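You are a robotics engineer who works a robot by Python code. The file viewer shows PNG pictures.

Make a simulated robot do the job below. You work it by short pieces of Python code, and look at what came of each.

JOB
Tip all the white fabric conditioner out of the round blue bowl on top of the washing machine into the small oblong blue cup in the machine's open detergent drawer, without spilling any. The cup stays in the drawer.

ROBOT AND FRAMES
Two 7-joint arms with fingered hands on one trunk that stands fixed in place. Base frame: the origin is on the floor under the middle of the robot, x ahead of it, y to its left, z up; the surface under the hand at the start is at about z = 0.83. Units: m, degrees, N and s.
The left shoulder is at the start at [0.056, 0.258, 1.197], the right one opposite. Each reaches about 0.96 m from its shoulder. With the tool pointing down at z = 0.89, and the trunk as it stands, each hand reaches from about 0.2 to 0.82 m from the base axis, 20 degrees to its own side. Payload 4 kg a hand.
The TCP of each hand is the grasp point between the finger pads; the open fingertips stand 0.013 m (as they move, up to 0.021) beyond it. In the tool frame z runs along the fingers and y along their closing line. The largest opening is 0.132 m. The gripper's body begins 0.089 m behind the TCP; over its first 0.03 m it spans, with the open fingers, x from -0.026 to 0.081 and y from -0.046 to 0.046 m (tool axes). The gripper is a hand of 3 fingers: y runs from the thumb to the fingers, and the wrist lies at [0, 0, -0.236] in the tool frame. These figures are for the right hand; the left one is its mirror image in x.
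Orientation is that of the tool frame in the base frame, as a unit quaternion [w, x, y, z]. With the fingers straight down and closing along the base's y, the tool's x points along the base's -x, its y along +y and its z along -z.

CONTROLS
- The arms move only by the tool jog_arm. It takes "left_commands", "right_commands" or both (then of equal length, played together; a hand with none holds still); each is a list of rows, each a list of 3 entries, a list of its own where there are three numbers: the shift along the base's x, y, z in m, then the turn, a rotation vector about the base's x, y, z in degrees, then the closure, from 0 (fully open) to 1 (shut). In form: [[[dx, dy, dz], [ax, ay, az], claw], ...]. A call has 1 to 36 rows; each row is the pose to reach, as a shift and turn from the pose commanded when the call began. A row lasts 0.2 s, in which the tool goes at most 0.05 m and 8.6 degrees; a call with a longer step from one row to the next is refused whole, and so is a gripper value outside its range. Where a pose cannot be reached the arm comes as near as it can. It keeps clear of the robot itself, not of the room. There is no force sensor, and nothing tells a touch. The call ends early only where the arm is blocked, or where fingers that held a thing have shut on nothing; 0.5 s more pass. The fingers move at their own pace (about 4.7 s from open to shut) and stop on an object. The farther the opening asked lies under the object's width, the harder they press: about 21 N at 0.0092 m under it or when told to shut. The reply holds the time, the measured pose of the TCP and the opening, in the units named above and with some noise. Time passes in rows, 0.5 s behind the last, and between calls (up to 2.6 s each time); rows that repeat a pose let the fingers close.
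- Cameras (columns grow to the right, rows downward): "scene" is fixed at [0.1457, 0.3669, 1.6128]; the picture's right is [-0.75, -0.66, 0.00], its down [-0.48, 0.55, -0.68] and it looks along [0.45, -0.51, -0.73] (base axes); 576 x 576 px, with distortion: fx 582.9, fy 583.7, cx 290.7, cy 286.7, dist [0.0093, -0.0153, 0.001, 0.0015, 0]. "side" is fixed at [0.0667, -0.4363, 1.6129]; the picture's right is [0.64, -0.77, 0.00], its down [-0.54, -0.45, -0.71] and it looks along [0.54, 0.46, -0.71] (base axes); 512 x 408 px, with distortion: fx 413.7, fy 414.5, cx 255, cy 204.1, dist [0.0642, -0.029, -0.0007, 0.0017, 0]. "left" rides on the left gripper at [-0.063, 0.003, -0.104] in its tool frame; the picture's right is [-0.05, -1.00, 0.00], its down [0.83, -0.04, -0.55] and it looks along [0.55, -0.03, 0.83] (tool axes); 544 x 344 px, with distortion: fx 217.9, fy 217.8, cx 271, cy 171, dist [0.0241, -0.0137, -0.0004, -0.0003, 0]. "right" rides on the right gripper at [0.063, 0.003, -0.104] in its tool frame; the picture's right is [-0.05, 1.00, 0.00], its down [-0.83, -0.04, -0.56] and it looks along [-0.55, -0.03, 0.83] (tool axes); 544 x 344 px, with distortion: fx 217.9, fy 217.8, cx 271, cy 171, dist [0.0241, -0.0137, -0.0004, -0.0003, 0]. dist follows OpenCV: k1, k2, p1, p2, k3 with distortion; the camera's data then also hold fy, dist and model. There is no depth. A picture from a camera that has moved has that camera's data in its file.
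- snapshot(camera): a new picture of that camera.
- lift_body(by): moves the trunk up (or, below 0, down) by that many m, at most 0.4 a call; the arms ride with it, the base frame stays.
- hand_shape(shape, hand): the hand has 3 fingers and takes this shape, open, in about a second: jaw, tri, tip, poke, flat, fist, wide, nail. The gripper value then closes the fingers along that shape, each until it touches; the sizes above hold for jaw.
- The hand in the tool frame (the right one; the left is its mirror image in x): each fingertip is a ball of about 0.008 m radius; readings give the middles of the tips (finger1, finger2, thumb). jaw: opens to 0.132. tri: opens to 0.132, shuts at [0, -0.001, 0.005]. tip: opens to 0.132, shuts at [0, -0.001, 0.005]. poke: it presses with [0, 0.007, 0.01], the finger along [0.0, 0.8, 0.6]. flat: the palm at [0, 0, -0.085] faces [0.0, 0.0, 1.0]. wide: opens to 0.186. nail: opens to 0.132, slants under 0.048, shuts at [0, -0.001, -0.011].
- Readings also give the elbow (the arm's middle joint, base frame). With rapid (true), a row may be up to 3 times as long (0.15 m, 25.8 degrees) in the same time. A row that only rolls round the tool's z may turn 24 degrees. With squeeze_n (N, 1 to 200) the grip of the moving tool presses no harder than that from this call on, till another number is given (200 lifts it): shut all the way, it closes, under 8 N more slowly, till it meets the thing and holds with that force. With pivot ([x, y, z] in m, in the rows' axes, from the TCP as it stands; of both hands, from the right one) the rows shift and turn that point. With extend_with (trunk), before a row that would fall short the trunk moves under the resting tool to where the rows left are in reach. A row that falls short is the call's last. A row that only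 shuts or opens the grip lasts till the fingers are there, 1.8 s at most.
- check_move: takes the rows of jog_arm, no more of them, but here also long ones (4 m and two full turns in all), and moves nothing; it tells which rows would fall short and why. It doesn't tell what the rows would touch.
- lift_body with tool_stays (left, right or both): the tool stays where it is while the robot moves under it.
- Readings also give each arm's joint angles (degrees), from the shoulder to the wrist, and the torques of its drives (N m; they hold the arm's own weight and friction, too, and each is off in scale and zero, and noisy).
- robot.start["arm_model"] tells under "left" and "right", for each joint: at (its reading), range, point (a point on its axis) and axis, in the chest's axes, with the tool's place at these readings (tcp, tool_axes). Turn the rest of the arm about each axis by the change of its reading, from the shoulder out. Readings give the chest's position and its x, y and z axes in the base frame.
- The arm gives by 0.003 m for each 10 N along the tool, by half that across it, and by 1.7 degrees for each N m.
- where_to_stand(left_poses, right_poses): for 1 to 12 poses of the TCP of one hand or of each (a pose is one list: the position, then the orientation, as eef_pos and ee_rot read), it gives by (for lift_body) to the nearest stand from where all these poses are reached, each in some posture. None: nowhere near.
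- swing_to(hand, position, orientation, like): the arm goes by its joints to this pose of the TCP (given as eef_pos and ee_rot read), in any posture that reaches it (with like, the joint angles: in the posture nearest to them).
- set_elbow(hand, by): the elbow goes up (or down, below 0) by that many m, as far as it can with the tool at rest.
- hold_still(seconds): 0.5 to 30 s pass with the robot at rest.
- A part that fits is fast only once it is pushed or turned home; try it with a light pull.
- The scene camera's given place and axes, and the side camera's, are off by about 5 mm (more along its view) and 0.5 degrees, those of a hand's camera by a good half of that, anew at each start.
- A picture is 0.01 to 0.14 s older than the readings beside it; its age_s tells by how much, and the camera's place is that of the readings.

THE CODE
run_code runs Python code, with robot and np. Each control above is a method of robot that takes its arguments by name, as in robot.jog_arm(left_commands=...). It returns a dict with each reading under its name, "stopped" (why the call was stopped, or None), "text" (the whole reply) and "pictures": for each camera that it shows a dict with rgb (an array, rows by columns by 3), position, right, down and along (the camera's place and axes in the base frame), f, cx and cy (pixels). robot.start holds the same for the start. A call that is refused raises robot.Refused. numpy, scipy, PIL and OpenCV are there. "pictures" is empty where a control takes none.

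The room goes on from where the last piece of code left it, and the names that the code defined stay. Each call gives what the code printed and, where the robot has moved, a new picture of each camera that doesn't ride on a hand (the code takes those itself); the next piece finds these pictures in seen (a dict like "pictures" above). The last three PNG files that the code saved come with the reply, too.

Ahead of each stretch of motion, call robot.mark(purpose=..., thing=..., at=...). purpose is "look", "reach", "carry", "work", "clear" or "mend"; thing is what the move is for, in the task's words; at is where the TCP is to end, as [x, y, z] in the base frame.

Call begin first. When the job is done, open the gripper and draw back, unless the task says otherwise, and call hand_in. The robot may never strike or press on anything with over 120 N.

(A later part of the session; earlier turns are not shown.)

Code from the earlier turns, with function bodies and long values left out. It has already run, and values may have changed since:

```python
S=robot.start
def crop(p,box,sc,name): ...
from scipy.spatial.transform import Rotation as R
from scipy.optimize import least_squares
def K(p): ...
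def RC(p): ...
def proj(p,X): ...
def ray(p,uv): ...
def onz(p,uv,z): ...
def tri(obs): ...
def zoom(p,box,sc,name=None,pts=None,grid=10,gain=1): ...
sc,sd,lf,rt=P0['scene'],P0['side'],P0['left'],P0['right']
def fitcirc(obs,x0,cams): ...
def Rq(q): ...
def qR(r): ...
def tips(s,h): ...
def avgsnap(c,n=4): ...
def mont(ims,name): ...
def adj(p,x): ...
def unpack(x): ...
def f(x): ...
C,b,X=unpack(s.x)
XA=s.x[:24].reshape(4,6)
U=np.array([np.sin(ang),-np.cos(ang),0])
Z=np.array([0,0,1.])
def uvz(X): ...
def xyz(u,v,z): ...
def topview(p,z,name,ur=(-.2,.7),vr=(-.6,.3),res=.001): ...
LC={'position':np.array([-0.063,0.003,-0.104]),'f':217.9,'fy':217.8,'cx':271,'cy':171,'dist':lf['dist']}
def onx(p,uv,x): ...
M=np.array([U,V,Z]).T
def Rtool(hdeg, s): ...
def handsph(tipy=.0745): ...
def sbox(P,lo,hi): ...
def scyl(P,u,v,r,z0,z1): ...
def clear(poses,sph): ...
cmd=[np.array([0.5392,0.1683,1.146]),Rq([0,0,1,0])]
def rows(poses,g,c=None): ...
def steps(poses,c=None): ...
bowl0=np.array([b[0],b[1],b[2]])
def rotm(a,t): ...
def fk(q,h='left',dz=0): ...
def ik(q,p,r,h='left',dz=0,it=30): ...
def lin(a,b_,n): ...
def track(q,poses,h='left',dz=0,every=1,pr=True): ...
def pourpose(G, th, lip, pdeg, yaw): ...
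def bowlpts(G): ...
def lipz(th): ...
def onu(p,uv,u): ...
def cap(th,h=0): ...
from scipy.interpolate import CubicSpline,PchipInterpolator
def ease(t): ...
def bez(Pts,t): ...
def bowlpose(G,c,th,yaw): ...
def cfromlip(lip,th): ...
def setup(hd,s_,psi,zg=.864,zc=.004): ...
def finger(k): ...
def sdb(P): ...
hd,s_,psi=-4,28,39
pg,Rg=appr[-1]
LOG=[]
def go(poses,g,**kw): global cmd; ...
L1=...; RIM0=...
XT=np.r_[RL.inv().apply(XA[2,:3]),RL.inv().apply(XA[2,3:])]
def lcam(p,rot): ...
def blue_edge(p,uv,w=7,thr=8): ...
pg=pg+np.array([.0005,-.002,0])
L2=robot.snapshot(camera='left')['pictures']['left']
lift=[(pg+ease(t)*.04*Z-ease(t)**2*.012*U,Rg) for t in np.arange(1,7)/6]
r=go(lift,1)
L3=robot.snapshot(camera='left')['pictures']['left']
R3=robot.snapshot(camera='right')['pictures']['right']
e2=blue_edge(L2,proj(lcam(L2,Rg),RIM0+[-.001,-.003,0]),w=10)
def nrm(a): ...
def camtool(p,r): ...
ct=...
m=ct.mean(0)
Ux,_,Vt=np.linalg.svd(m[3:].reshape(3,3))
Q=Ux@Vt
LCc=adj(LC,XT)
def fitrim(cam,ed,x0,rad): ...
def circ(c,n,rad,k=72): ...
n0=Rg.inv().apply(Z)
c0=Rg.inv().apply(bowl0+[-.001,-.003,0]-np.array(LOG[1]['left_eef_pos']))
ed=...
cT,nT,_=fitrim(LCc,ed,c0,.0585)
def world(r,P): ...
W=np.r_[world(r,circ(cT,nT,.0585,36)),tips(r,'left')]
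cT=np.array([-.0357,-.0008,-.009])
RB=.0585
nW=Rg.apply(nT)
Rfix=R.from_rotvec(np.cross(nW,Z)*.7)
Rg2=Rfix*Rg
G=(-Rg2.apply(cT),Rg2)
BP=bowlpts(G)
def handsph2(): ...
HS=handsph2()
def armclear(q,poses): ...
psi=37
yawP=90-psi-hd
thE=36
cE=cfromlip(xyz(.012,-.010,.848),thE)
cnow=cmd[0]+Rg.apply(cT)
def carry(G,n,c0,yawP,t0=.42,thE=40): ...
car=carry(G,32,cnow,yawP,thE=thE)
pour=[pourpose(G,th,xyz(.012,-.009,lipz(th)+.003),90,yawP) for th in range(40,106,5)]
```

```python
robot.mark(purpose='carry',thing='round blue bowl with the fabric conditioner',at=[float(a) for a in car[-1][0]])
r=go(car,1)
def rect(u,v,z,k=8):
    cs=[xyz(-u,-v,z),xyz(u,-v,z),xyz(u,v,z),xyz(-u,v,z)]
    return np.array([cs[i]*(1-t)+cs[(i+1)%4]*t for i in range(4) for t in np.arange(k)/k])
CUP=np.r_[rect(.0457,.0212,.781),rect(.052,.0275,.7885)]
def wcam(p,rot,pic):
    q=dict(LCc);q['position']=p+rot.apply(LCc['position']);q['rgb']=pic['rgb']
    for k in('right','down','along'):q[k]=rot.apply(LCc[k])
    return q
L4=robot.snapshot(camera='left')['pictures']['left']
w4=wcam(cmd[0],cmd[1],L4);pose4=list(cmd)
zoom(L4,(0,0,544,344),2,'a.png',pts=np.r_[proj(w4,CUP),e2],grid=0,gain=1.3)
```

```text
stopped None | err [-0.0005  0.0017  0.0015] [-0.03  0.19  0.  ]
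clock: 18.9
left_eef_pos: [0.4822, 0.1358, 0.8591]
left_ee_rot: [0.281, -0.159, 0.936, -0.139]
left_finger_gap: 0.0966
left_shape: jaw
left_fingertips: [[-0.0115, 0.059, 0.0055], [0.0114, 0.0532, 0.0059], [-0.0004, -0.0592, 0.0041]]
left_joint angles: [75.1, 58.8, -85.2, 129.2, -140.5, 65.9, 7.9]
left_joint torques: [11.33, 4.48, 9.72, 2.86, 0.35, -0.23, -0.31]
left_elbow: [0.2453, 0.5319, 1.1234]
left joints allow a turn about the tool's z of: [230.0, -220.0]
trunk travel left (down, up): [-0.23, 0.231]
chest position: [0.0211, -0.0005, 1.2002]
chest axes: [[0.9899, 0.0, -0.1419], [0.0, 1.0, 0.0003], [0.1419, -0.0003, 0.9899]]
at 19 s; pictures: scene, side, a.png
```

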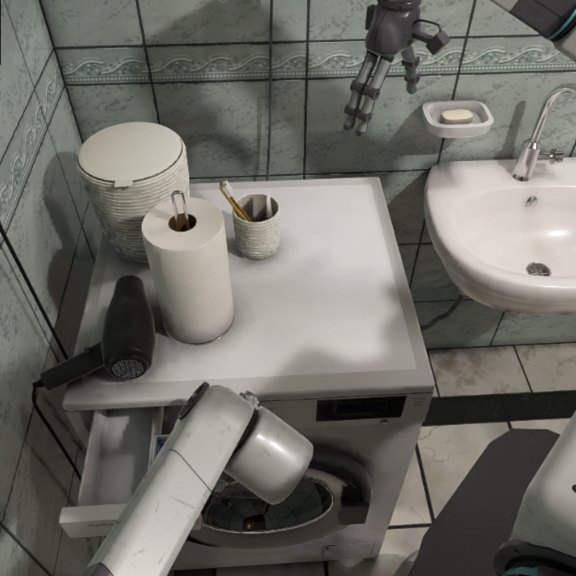

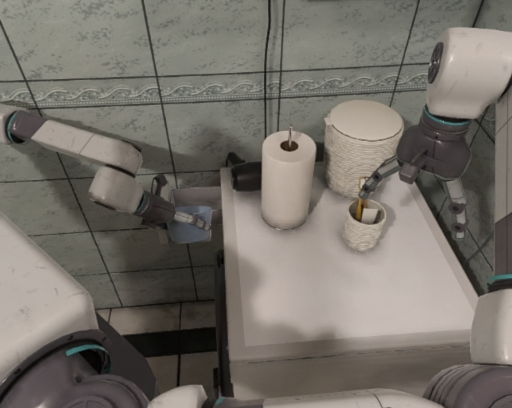

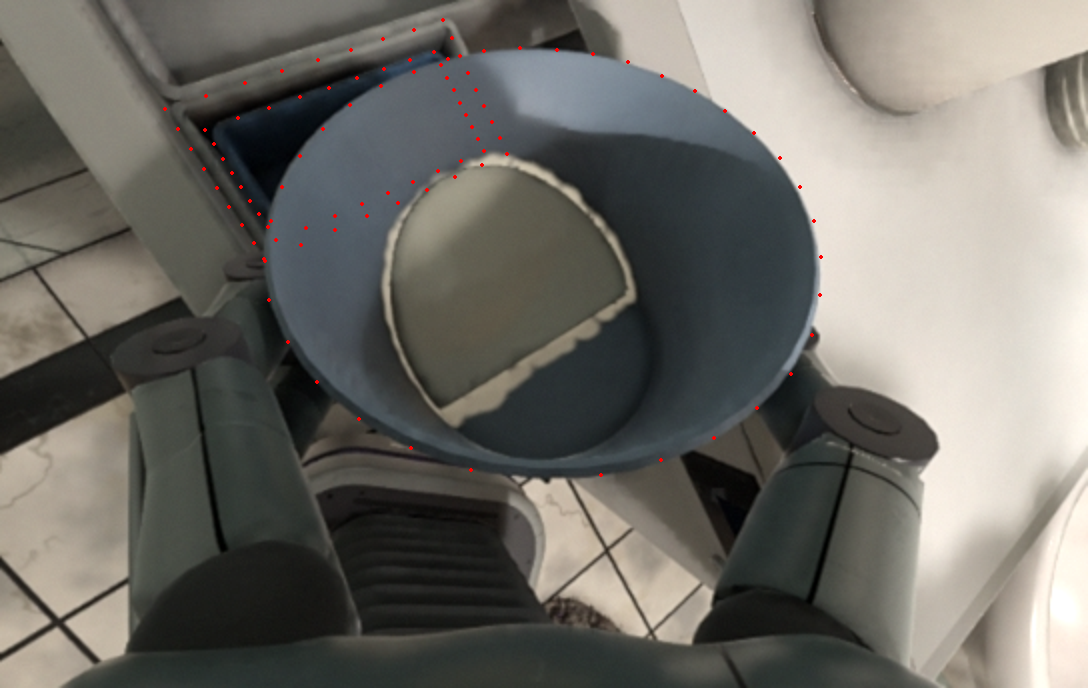

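```python
zoom(L4,(70,0,250,135),6,'a.png',pts=proj(w4,CUP),gain=2.2)
zoom(L4,(180,60,340,240),6,'b.png',gain=1.6)
```

```text
at 19 s; pictures: a.png, b.png
```

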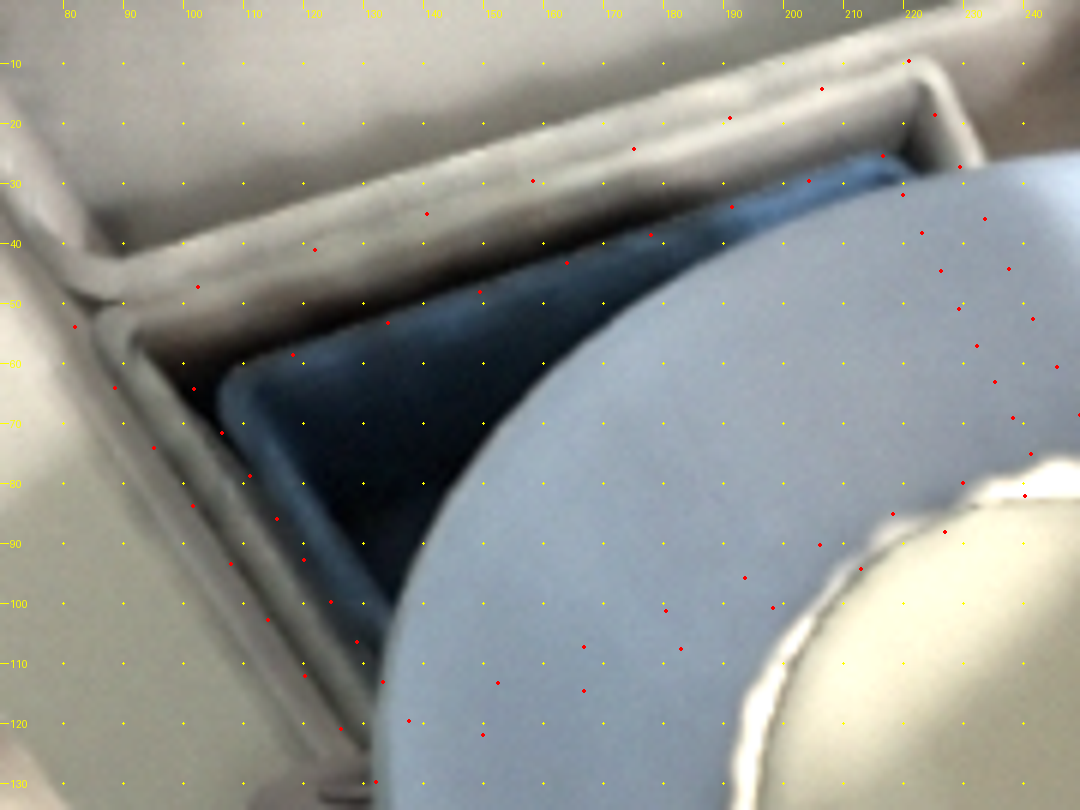

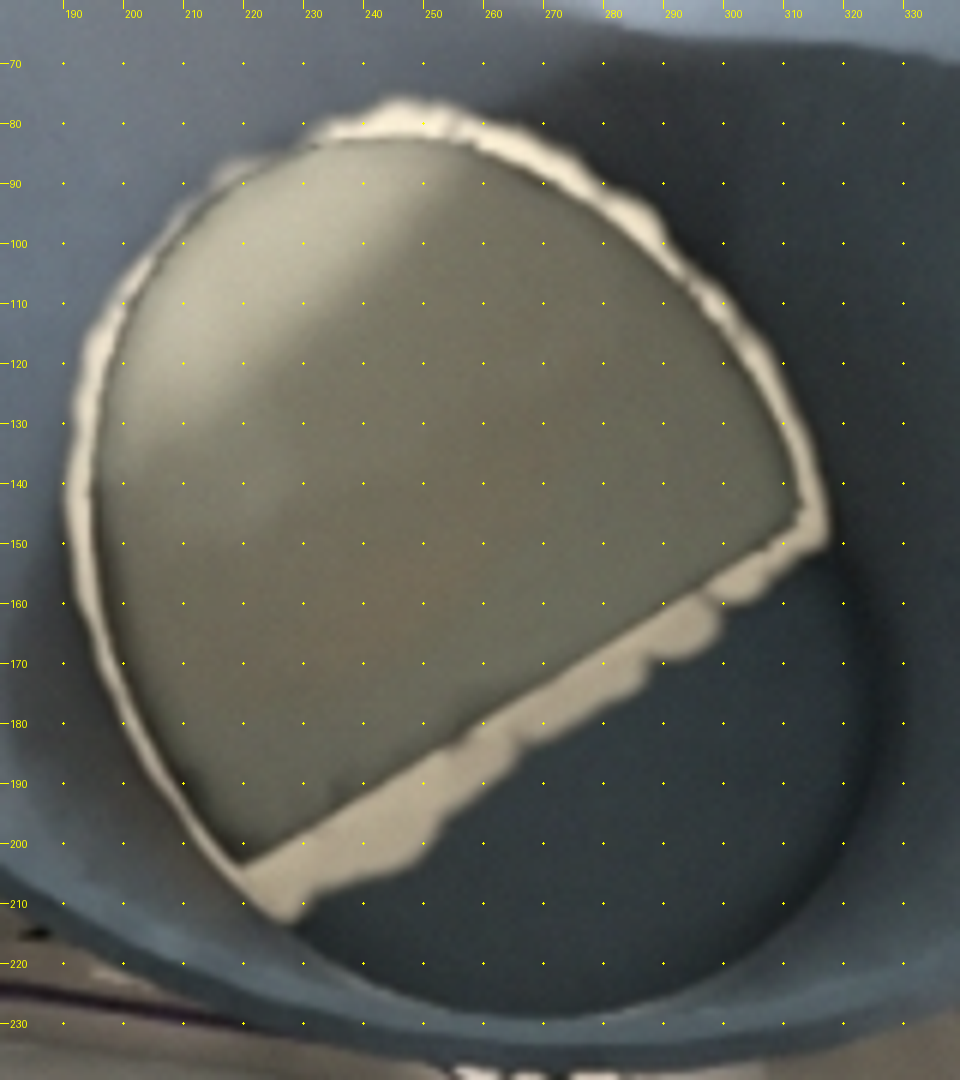

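```python
def bowlframe(cam_pts_dirs): pass
Rb=lambda pose: pose[1]*G[1].inv()*R.from_rotvec(-Z*np.radians(yawP))   # bowl axes (U,V,Z at rest) -> world
def tobowl(pose,X): return (Rb(pose).inv().apply(X-(pose[0]+pose[1].apply(cT))))@M
outl=[(195,140),(199,113),(209,97),(220,88),(243,82),(260,85),(280,96),(298,112),(309,131),(199,170),(209,192)]
chord=[(219.5,204.5),(260,180),(290,161.5),(313,144.5)]
for z in np.arange(.812,.827,.002):
    Pb=tobowl(pose4,onz(w4,outl,z));Pc=tobowl(pose4,onz(w4,chord,z))
    print(round(z,3),(np.hypot(Pb[:,0],Pb[:,1])-(.0568+.215*Pb[:,2])).round(4),'floor',Pc[:,2].round(4),Pc[:,1].round(3))
print('cup far edge',uvz(onz(w4,[(108,62),(150,47.5),(190,33.5),(215,25.5),(107,69),(128,103)],.781)))
print('inner edge',uvz(onz(w4,[(112,66),(150,51),(213,29),(133,100)],.781)))
print('comp',uvz(onz(w4,[(88,53),(223.5,10.5),(92,55),(222,13)],.7885)))
```

```text
0.812 [0.0093 0.0127 0.0145 0.0157 0.017  0.0173 0.017  0.0173 0.0157 0.0063 0.0039] floor [-0.0836 -0.0839 -0.0839 -0.0827] [0.005 0.004 0.004 0.006]
0.814 [0.008  0.0112 0.0128 0.0139 0.0151 0.0154 0.015  0.0154 0.0139 0.0054 0.0032] floor [-0.0817 -0.0819 -0.082  -0.0808] [0.004 0.004 0.004 0.005]
0.816 [0.0068 0.0097 0.0111 0.0121 0.0131 0.0134 0.013  0.0134 0.0121 0.0045 0.0026] floor [-0.0798 -0.08   -0.08   -0.0789] [0.003 0.003 0.003 0.004]
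0.818 [0.0056 0.0082 0.0095 0.0103 0.0112 0.0114 0.011  0.0115 0.0103 0.0037 0.002 ] floor [-0.0778 -0.0781 -0.0781 -0.077 ] [0.002 0.002 0.002 0.004]
0.82 [0.0044 0.0067 0.0078 0.0085 0.0093 0.0094 0.009  0.0096 0.0085 0.0028 0.0014] floor [-0.0759 -0.0761 -0.0762 -0.075 ] [0.002 0.001 0.001 0.003]
0.822 [0.0032 0.0053 0.0062 0.0068 0.0074 0.0074 0.007  0.0076 0.0067 0.0019 0.0009] floor [-0.074  -0.0742 -0.0743 -0.0731] [0.001 0.001 0.001 0.002]
0.824 [0.0021 0.0038 0.0045 0.005  0.0054 0.0054 0.0051 0.0057 0.0049 0.0011 0.0003] floor [-0.0721 -0.0723 -0.0723 -0.0712] [ 0.    -0.    -0.     0.001]
0.826 [ 0.0009  0.0024  0.0029  0.0032  0.0035  0.0034  0.0031  0.0038  0.0032  0.0003 -0.0002] floor [-0.0701 -0.0704 -0.0704 -0.0693] [-0.001 -0.001 -0.001  0.001]
cup far edge [[-0.0414  0.0213  0.781 ]
 [-0.0108  0.0215  0.781 ]
 [ 0.022   0.0219  0.781 ]
 [ 0.0443  0.0216  0.781 ]
 [-0.0445  0.0174  0.781 ]
 [-0.045  -0.0081  0.781 ]]
inner edge [[-0.0406  0.0181  0.781 ]
 [-0.0121  0.0193  0.781 ]
 [ 0.0413  0.0196  0.781 ]
 [-0.0409 -0.0075  0.781 ]]
comp [[-0.0486  0.0269  0.7885]
 [ 0.0536  0.0265  0.7885]
 [-0.0472  0.0251  0.7885]
 [ 0.0515  0.0251  0.7885]]
at 19 s; pictures: none, as the robot has not moved
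```

```python
print('vol',cap(36,-.020))
def lz(th): return float(PchipInterpolator([36,45,53,58,65,78,110],[.848,.822,.8075,.805,.802,.7985,.7985])(th))
LU,LV=.012,-.008
def pp(th,lv=None): return pourpose(G,th,xyz(LU,LV if lv is None else lv,lz(th)),90,yawP)
ths=[36+(55-36)*ease(t) for t in np.arange(1,14)/13]
ps=[pp(th,-.010+.002*(th-36)/19) for th in ths]
print(clear(ps,HS),clear(ps,BP),sep='\n')
robot.mark(purpose='work',thing='pour the fabric conditioner from the bowl into the blue cup in the drawer',at=[float(a) for a in pp(100)[0]])
r=go(ps,1)
PIC=[]
def look(n=1):
    for i in range(n):
        L=robot.snapshot(camera='left')['pictures']['left'];w=wcam(cmd[0],cmd[1],L);PIC.append((w,list(cmd)))
        if i==0:
            zoom(L,(0,0,544,344),2,'a.png',pts=np.r_[e2],grid=0,gain=1.3)
            zoom(L,(40,0,260,160),5,'b.png',pts=proj(w,CUP[:32]),grid=20,gain=1.8)
look()
```

```text
vol 52.921
{'machine': (0.0326, 8), 'knob': (0.0511, 8), 'comp': (0.0126, 11), 'main': (0.0634, 11), 'panel': (0.0086, 10)}
{'machine': (0.0196, 10), 'knob': (0.008, 8), 'comp': (0.0065, 12), 'main': (0.0395, 12), 'panel': (0.0264, 10), 'dryer': (0.07, 12)}
stopped None | err [-0.0011 -0.0011  0.0021] [0.03 0.07 0.27]
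clock: 22.3
left_eef_pos: [0.488, 0.1395, 0.8415]
left_ee_rot: [0.151, -0.208, 0.939, -0.227]
left_finger_gap: 0.0966
left_shape: jaw
left_fingertips: [[-0.0115, 0.059, 0.0055], [0.0114, 0.0532, 0.0059], [-0.0004, -0.0592, 0.0041]]
left_joint angles: [74.3, 63.6, -85.8, 118.6, -116.1, 49.3, -5.1]
left_joint torques: [11.47, 5.82, 10.66, 3.24, 0.94, -0.63, -0.36]
left_elbow: [0.2178, 0.549, 1.127]
left joints allow a turn about the tool's z of: [170.0, -240.0]
trunk travel left (down, up): [-0.23, 0.231]
chest position: [0.0212, -0.0003, 1.2002]
chest axes: [[0.9899, 0.0, -0.1421], [0.0, 1.0, 0.0002], [0.1421, -0.0002, 0.9899]]
at 23 s; pictures: scene, side, a.png, b.png
```

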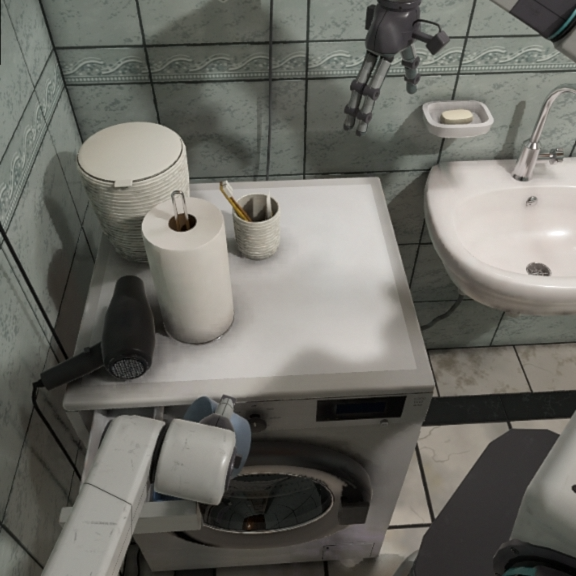

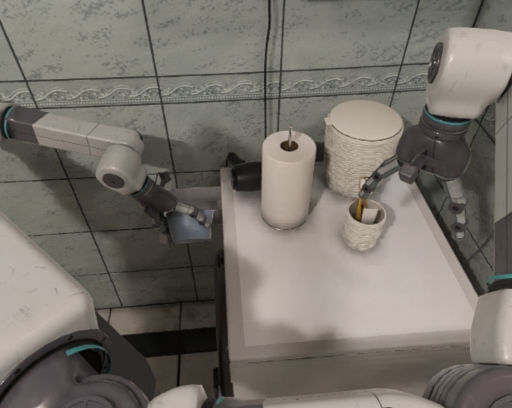

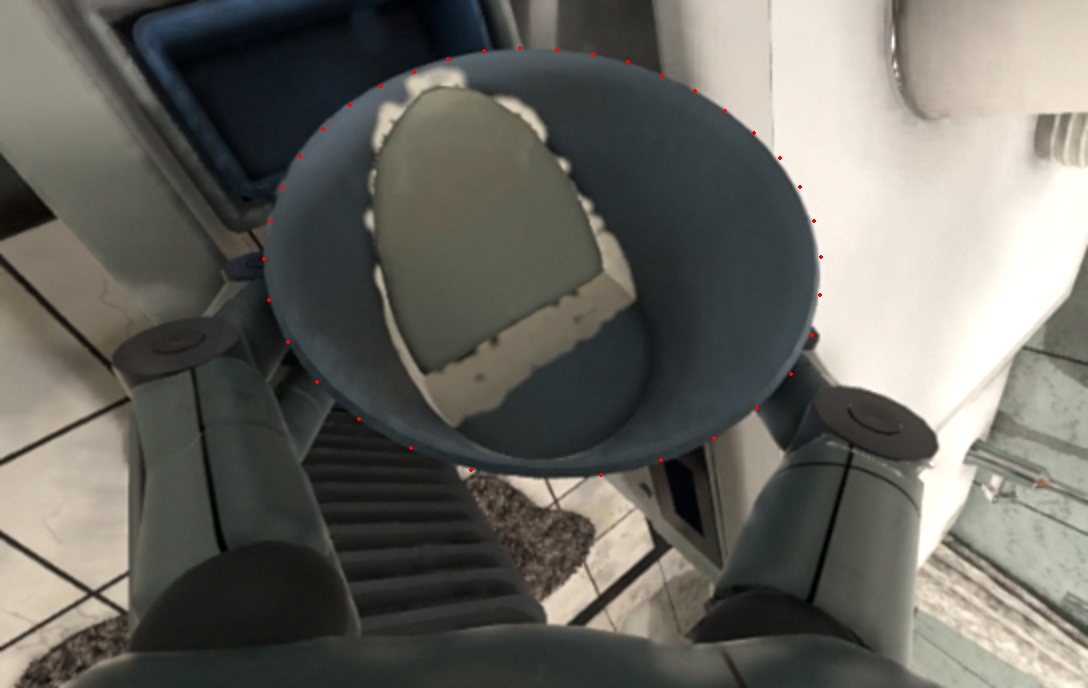

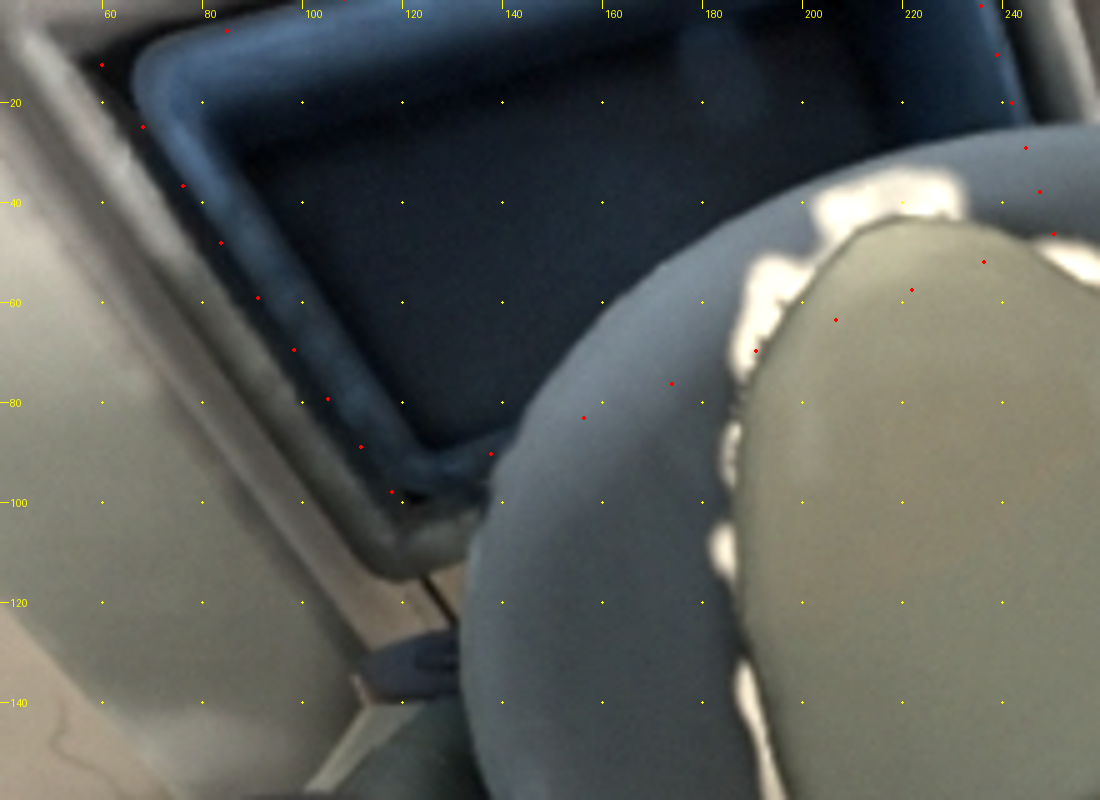

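```python
w=PIC[-1][0];print(uvz(onz(w,[(80,5.5),(82,13),(135,87.5),(135,96),(130,112),(244,20),(100,66)],.781)))
ths=np.linspace(55,64,15)[1:]
r=go([pp(t) for t in ths],1)
look()
```

```text
[[-0.0362  0.0217  0.781 ]
 [-0.0372  0.0188  0.781 ]
 [-0.0347 -0.0193  0.781 ]
 [-0.0372 -0.0234  0.781 ]
 [-0.0446 -0.0303  0.781 ]
 [ 0.0472 -0.0057  0.781 ]
 [-0.044  -0.0041  0.781 ]]
stopped None | err [-0.001   0.0023  0.0017] [ 0.21 -0.11  0.29]
clock: 26.0
left_eef_pos: [0.4924, 0.1471, 0.8472]
left_ee_rot: [0.089, -0.228, 0.932, -0.266]
left_finger_gap: 0.0966
left_shape: jaw
left_fingertips: [[-0.0115, 0.059, 0.0055], [0.0114, 0.0532, 0.0059], [-0.0004, -0.0592, 0.0041]]
left_joint angles: [72.8, 65.3, -84.8, 113.7, -100.9, 45.9, -15.9]
left_joint torques: [12.26, 6.62, 11.23, 3.5, 1.26, -0.49, -0.42]
left_elbow: [0.2112, 0.5511, 1.1246]
left joints allow a turn about the tool's z of: [150.0, -190.0]
trunk travel left (down, up): [-0.23, 0.231]
chest position: [0.0212, -0.0002, 1.2002]
chest axes: [[0.9899, 0.0, -0.142], [0.0, 1.0, 0.0001], [0.142, -0.0001, 0.9899]]
at 27 s; pictures: scene, side, a.png, b.png
```

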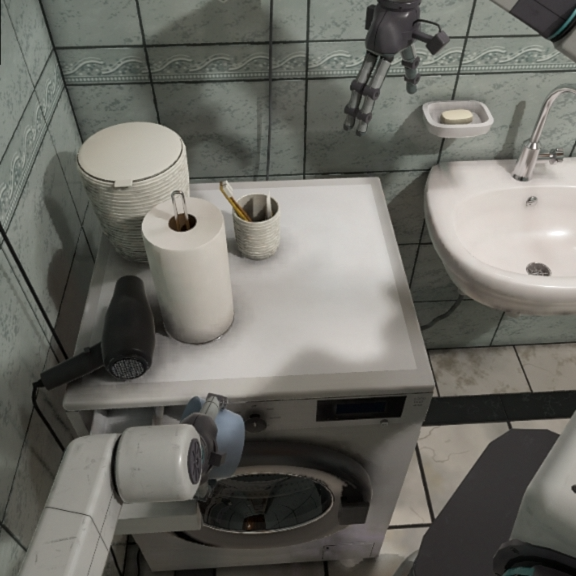

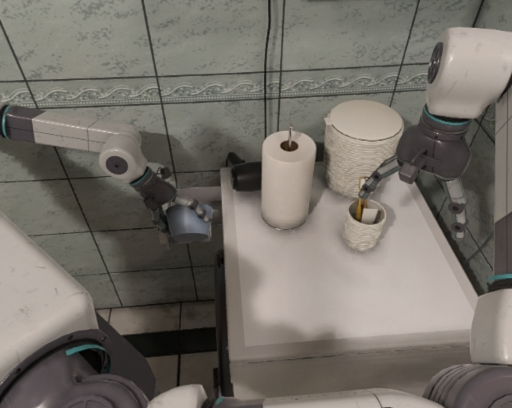

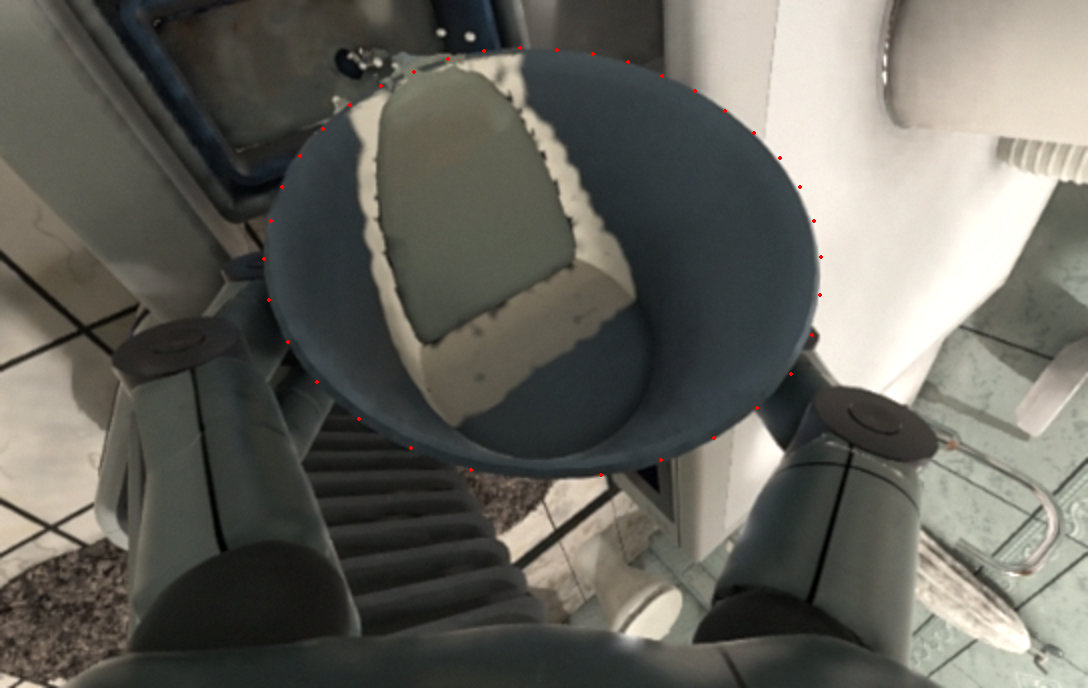

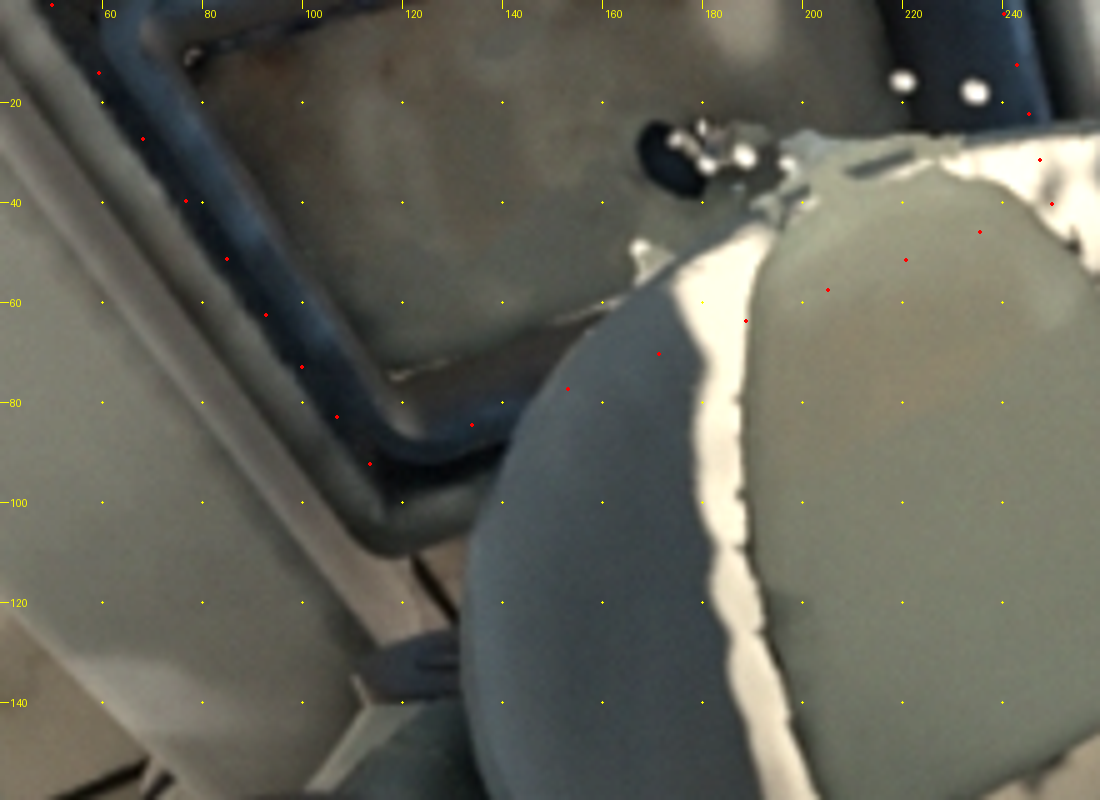

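```python
w=PIC[-1][0]
for z in (.74,.745,.75,.755): print(uvz(onz(w,[(174,31),(168,50),(118,75),(78,12),(222,26)],z)))
for v in (-.012,-.008,-.004,0): print(v,proj(w,[xyz(LU,v,z) for z in (.803,.79,.77,.75)]).round(0).tolist())
look()
```

```text
[[ 0.0085 -0.0059  0.74  ]
 [-0.0013 -0.0155  0.74  ]
 [-0.0402 -0.0196  0.74  ]
 [-0.0397  0.0171  0.74  ]
 [ 0.0455 -0.0123  0.74  ]]
[[ 0.0075 -0.0056  0.745 ]
 [-0.0021 -0.0149  0.745 ]
 [-0.04   -0.019   0.745 ]
 [-0.0395  0.0168  0.745 ]
 [ 0.0435 -0.0119  0.745 ]]
[[ 0.0064 -0.0053  0.75  ]
 [-0.0029 -0.0144  0.75  ]
 [-0.0398 -0.0183  0.75  ]
 [-0.0393  0.0165  0.75  ]
 [ 0.0415 -0.0114  0.75  ]]
[[ 0.0054 -0.005   0.755 ]
 [-0.0037 -0.0138  0.755 ]
 [-0.0396 -0.0176  0.755 ]
 [-0.0392  0.0163  0.755 ]
 [ 0.0395 -0.0109  0.755 ]]
-0.012 [[212.0, 43.0], [204.0, 42.0], [194.0, 40.0], [186.0, 39.0]]
-0.008 [[209.0, 34.0], [202.0, 34.0], [192.0, 33.0], [183.0, 33.0]]
-0.004 [[206.0, 26.0], [199.0, 26.0], [189.0, 26.0], [181.0, 26.0]]
0 [[203.0, 16.0], [195.0, 17.0], [186.0, 19.0], [178.0, 20.0]]
at 30 s; pictures: a.png, b.png
```

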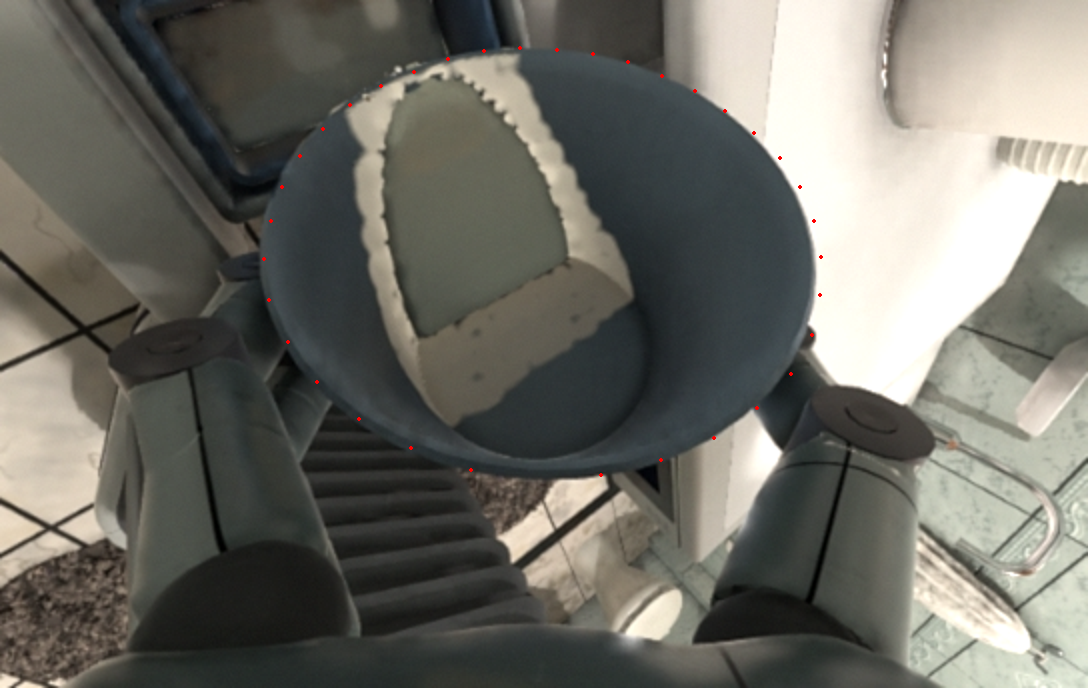

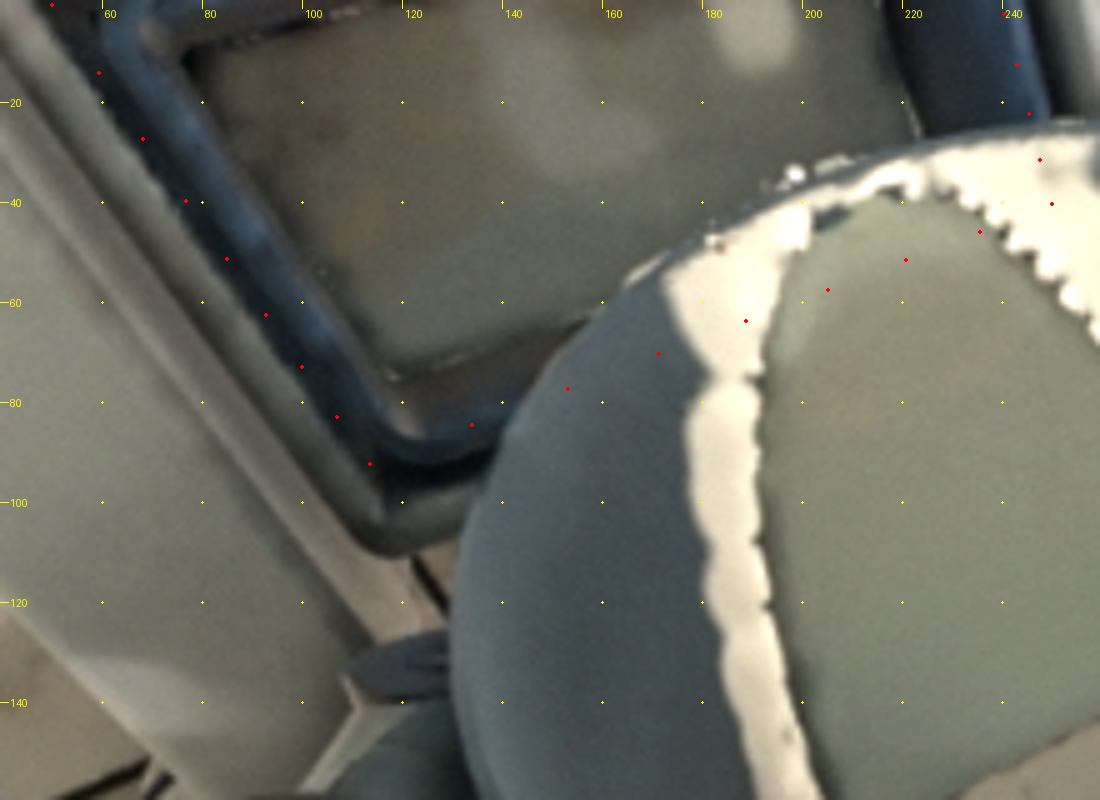

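```python
n=28
ts=np.arange(1,n+1)/n
ths=64+20*(.55*ts+.45*ts**2)
lvs=-.008+.008*ease(np.clip(ts*n/5,0,1))
ps=[pp(t,v) for t,v in zip(ths,lvs)]
print(clear(ps,HS),clear(ps,BP),sep='\n')
r=go(ps,1)
look()
```

```text
{'machine': (0.0421, 0), 'knob': (0.065, 0), 'comp': (0.0109, 4), 'main': (0.0521, 27), 'panel': (0.0096, 0), 'dryer': (0.0798, 27)}
{'machine': (0.0192, 18), 'knob': (0.0158, 0), 'comp': (0.0053, 4), 'main': (0.0293, 27), 'panel': (0.0276, 2), 'dryer': (0.0503, 27)}
stopped None | err [-0.0008  0.0003  0.0022] [0.17 0.02 0.09]
clock: 36.4
left_eef_pos: [0.5112, 0.1638, 0.862]
left_ee_rot: [-0.056, -0.267, 0.896, -0.349]
left_finger_gap: 0.097
left_shape: jaw
left_fingertips: [[-0.0115, 0.0601, 0.0048], [0.012, 0.0536, 0.0053], [0.0005, -0.0578, 0.0049]]
left_joint angles: [66.3, 65.2, -79.8, 100.5, -68.0, 49.7, -39.7]
left_joint torques: [13.45, 6.78, 10.83, 2.45, 1.33, -0.14, -0.31]
left_elbow: [0.2049, 0.5563, 1.1137]
left joints allow a turn about the tool's z of: [130.0, -220.0]
trunk travel left (down, up): [-0.23, 0.231]
chest position: [0.0212, 0.0, 1.2002]
chest axes: [[0.9899, 0.0, -0.1421], [0.0, 1.0, -0.0001], [0.1421, 0.0001, 0.9899]]
at 37 s; pictures: scene, side, a.png, b.png
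```

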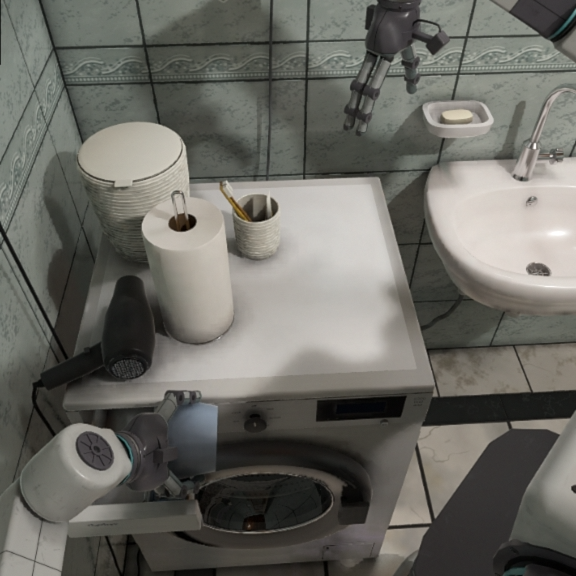

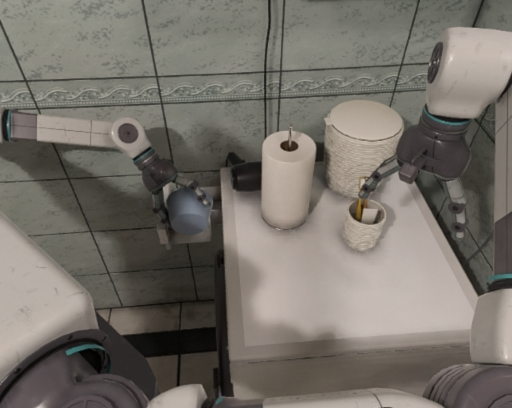

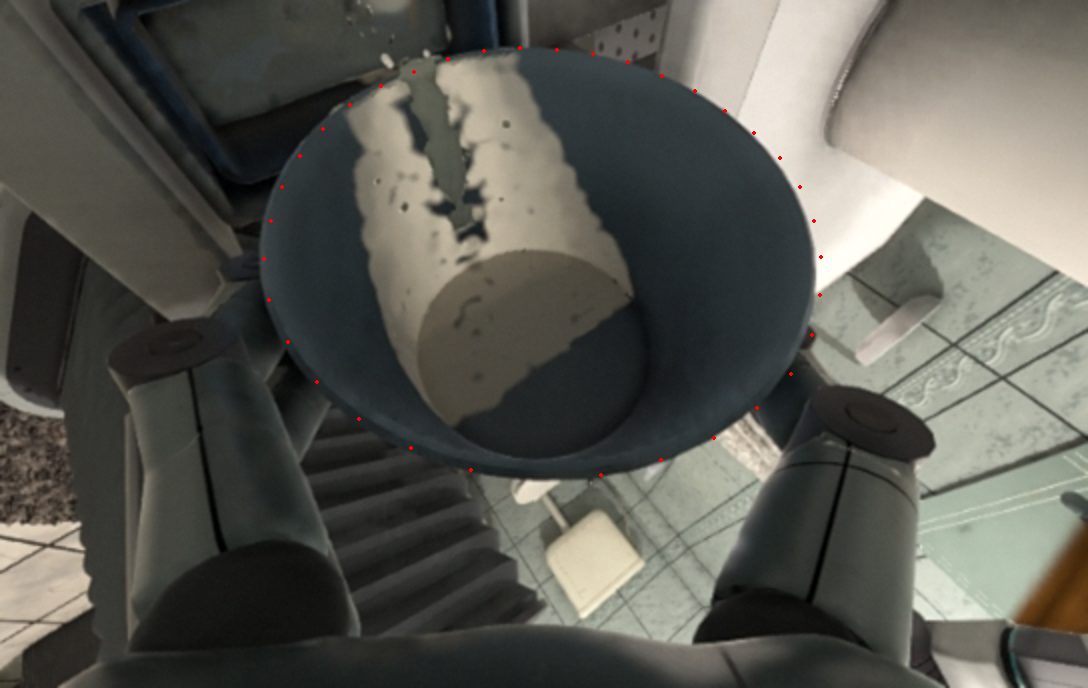

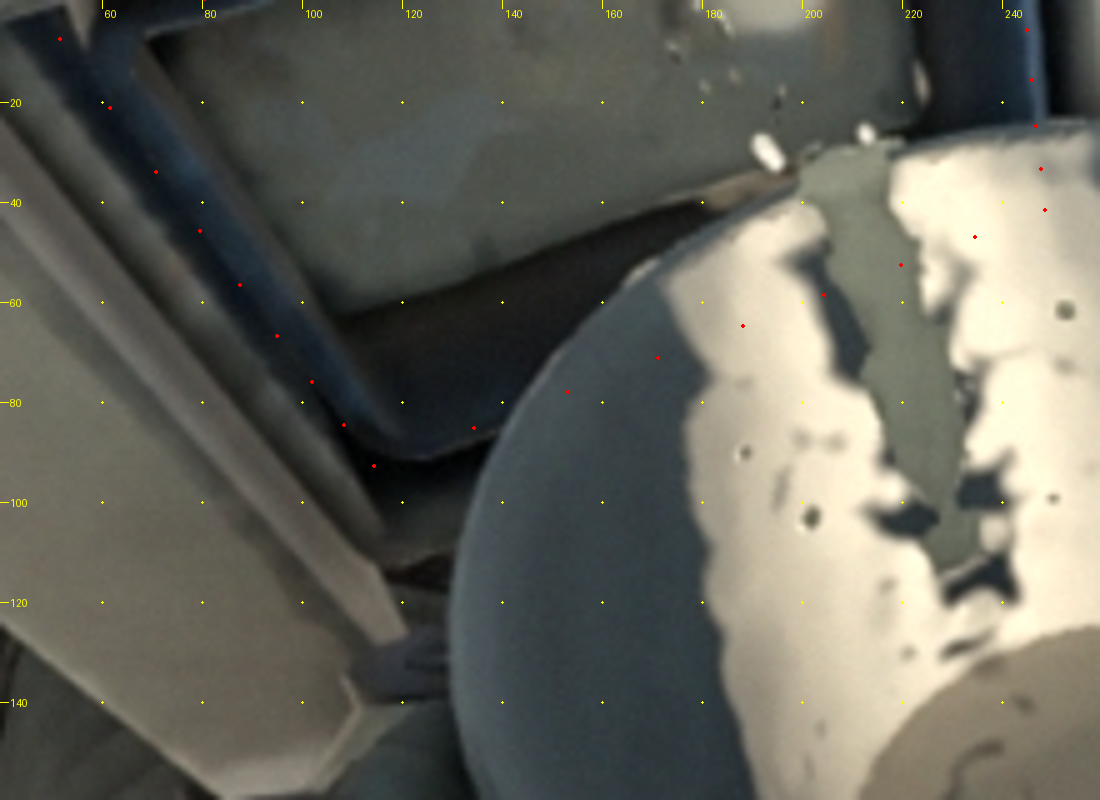

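```python
n=14
ts=np.arange(1,n+1)/n
ps=[pp(84+24*ease(t),-.003*min(1,2*t)) for t in ts]
print(clear(ps,HS),clear(ps,BP),armclear(r['left_joint angles'],ps),sep='\n')
ck=robot.check_move(left_commands=rows(ps,1))['text'];print(ck)
assert ck.startswith('every') and clear(ps,HS)['wall'][0]>.025
r=go(ps,1)
robot.hold_still(seconds=3)
look()
```

```text
{'machine': (0.0579, 0), 'knob': (0.095, 0), 'comp': (0.0176, 0), 'main': (0.0476, 13), 'panel': (0.0142, 0), 'dryer': (0.0488, 13), 'wall': (0.0325, 13)}
{'machine': (0.0188, 13), 'knob': (0.0364, 0), 'comp': (0.0085, 0), 'main': (0.0297, 0), 'panel': (0.0273, 12), 'dryer': (0.0347, 13)}
({'wall': (0.0335, 13), 'panel': (0.1014, 13)}, array([ 60.,  59., -76.,  82., -43.,  65., -52.]))
every row is in reach
left fingertips at the last pose, as now bent (base frame): [[0.495, 0.208, 0.829], [0.483, 0.198, 0.848], [0.569, 0.153, 0.904]]
stopped None | err [-0.      0.0017  0.0011] [ 0.13  0.13 -0.05]
clock: 43.5
left_eef_pos: [0.5301, 0.1833, 0.8727]
left_ee_rot: [-0.227, -0.304, 0.817, -0.434]
left_finger_gap: 0.0965
left_shape: jaw
left_fingertips: [[-0.0118, 0.0592, 0.0051], [0.0117, 0.0522, 0.0048], [0.0005, -0.0578, 0.0049]]
left_joint angles: [59.9, 59.5, -75.2, 83.7, -43.1, 64.9, -51.6]
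left_joint torques: [14.27, 8.94, 11.25, 2.69, 1.47, 0.22, -0.45]
left_elbow: [0.216, 0.5343, 1.0808]
left joints allow a turn about the tool's z of: [130.0, -250.0]
trunk travel left (down, up): [-0.23, 0.231]
chest position: [0.0214, 0.0, 1.2002]
chest axes: [[0.9898, 0.0, -0.1422], [0.0, 1.0, -0.0001], [0.1422, 0.0001, 0.9898]]
at 47 s; pictures: scene, side, a.png, b.png
```

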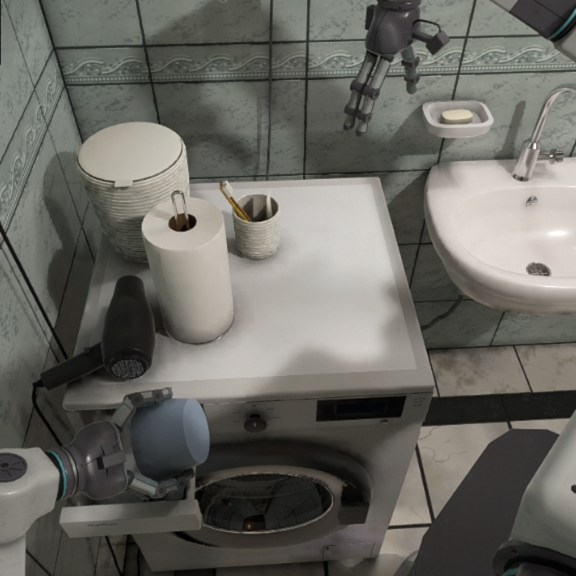

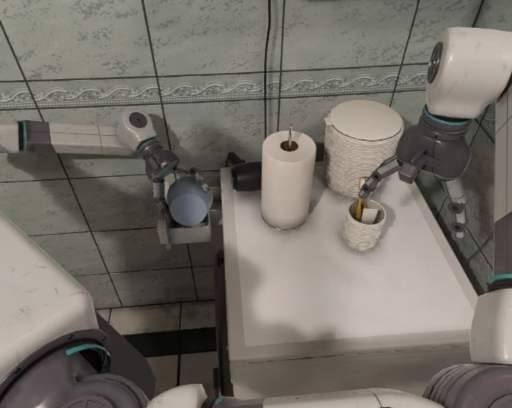

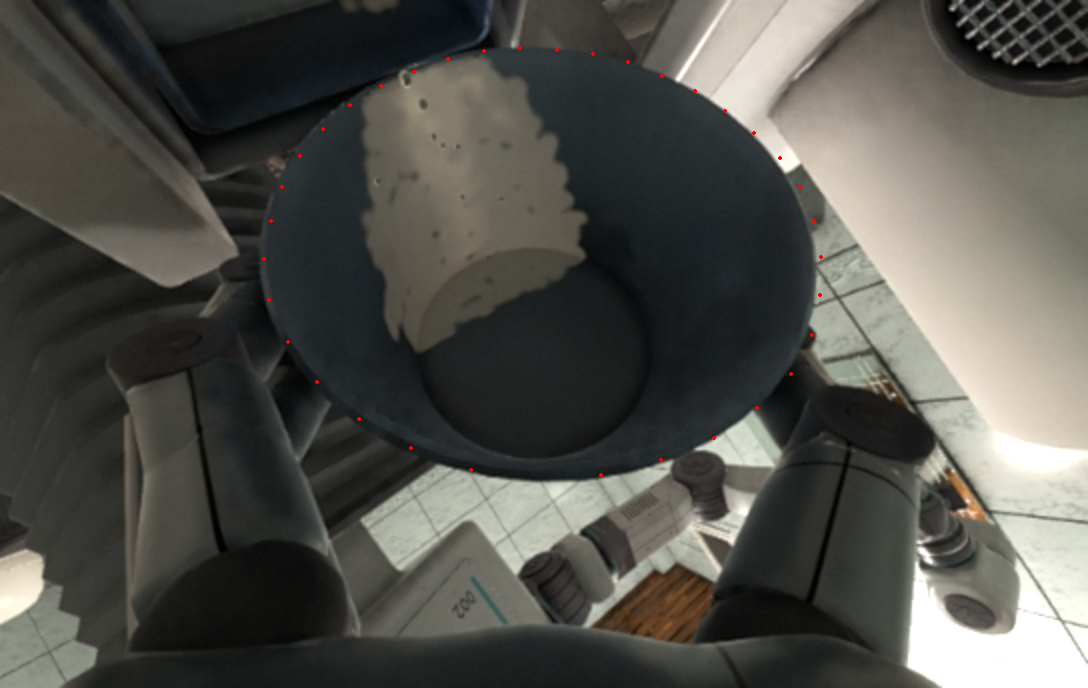

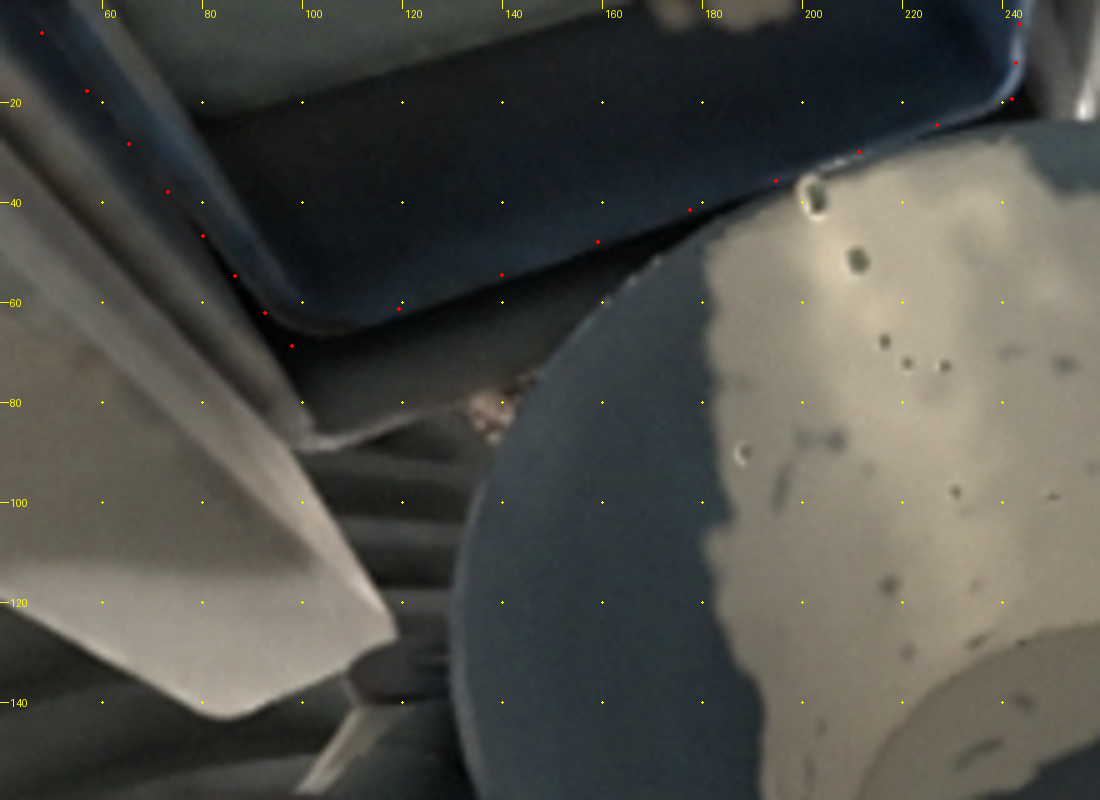

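```python
robot.hold_still(seconds=3)
look()
```

```text
at 50 s; pictures: scene, side, a.png, b.png
```

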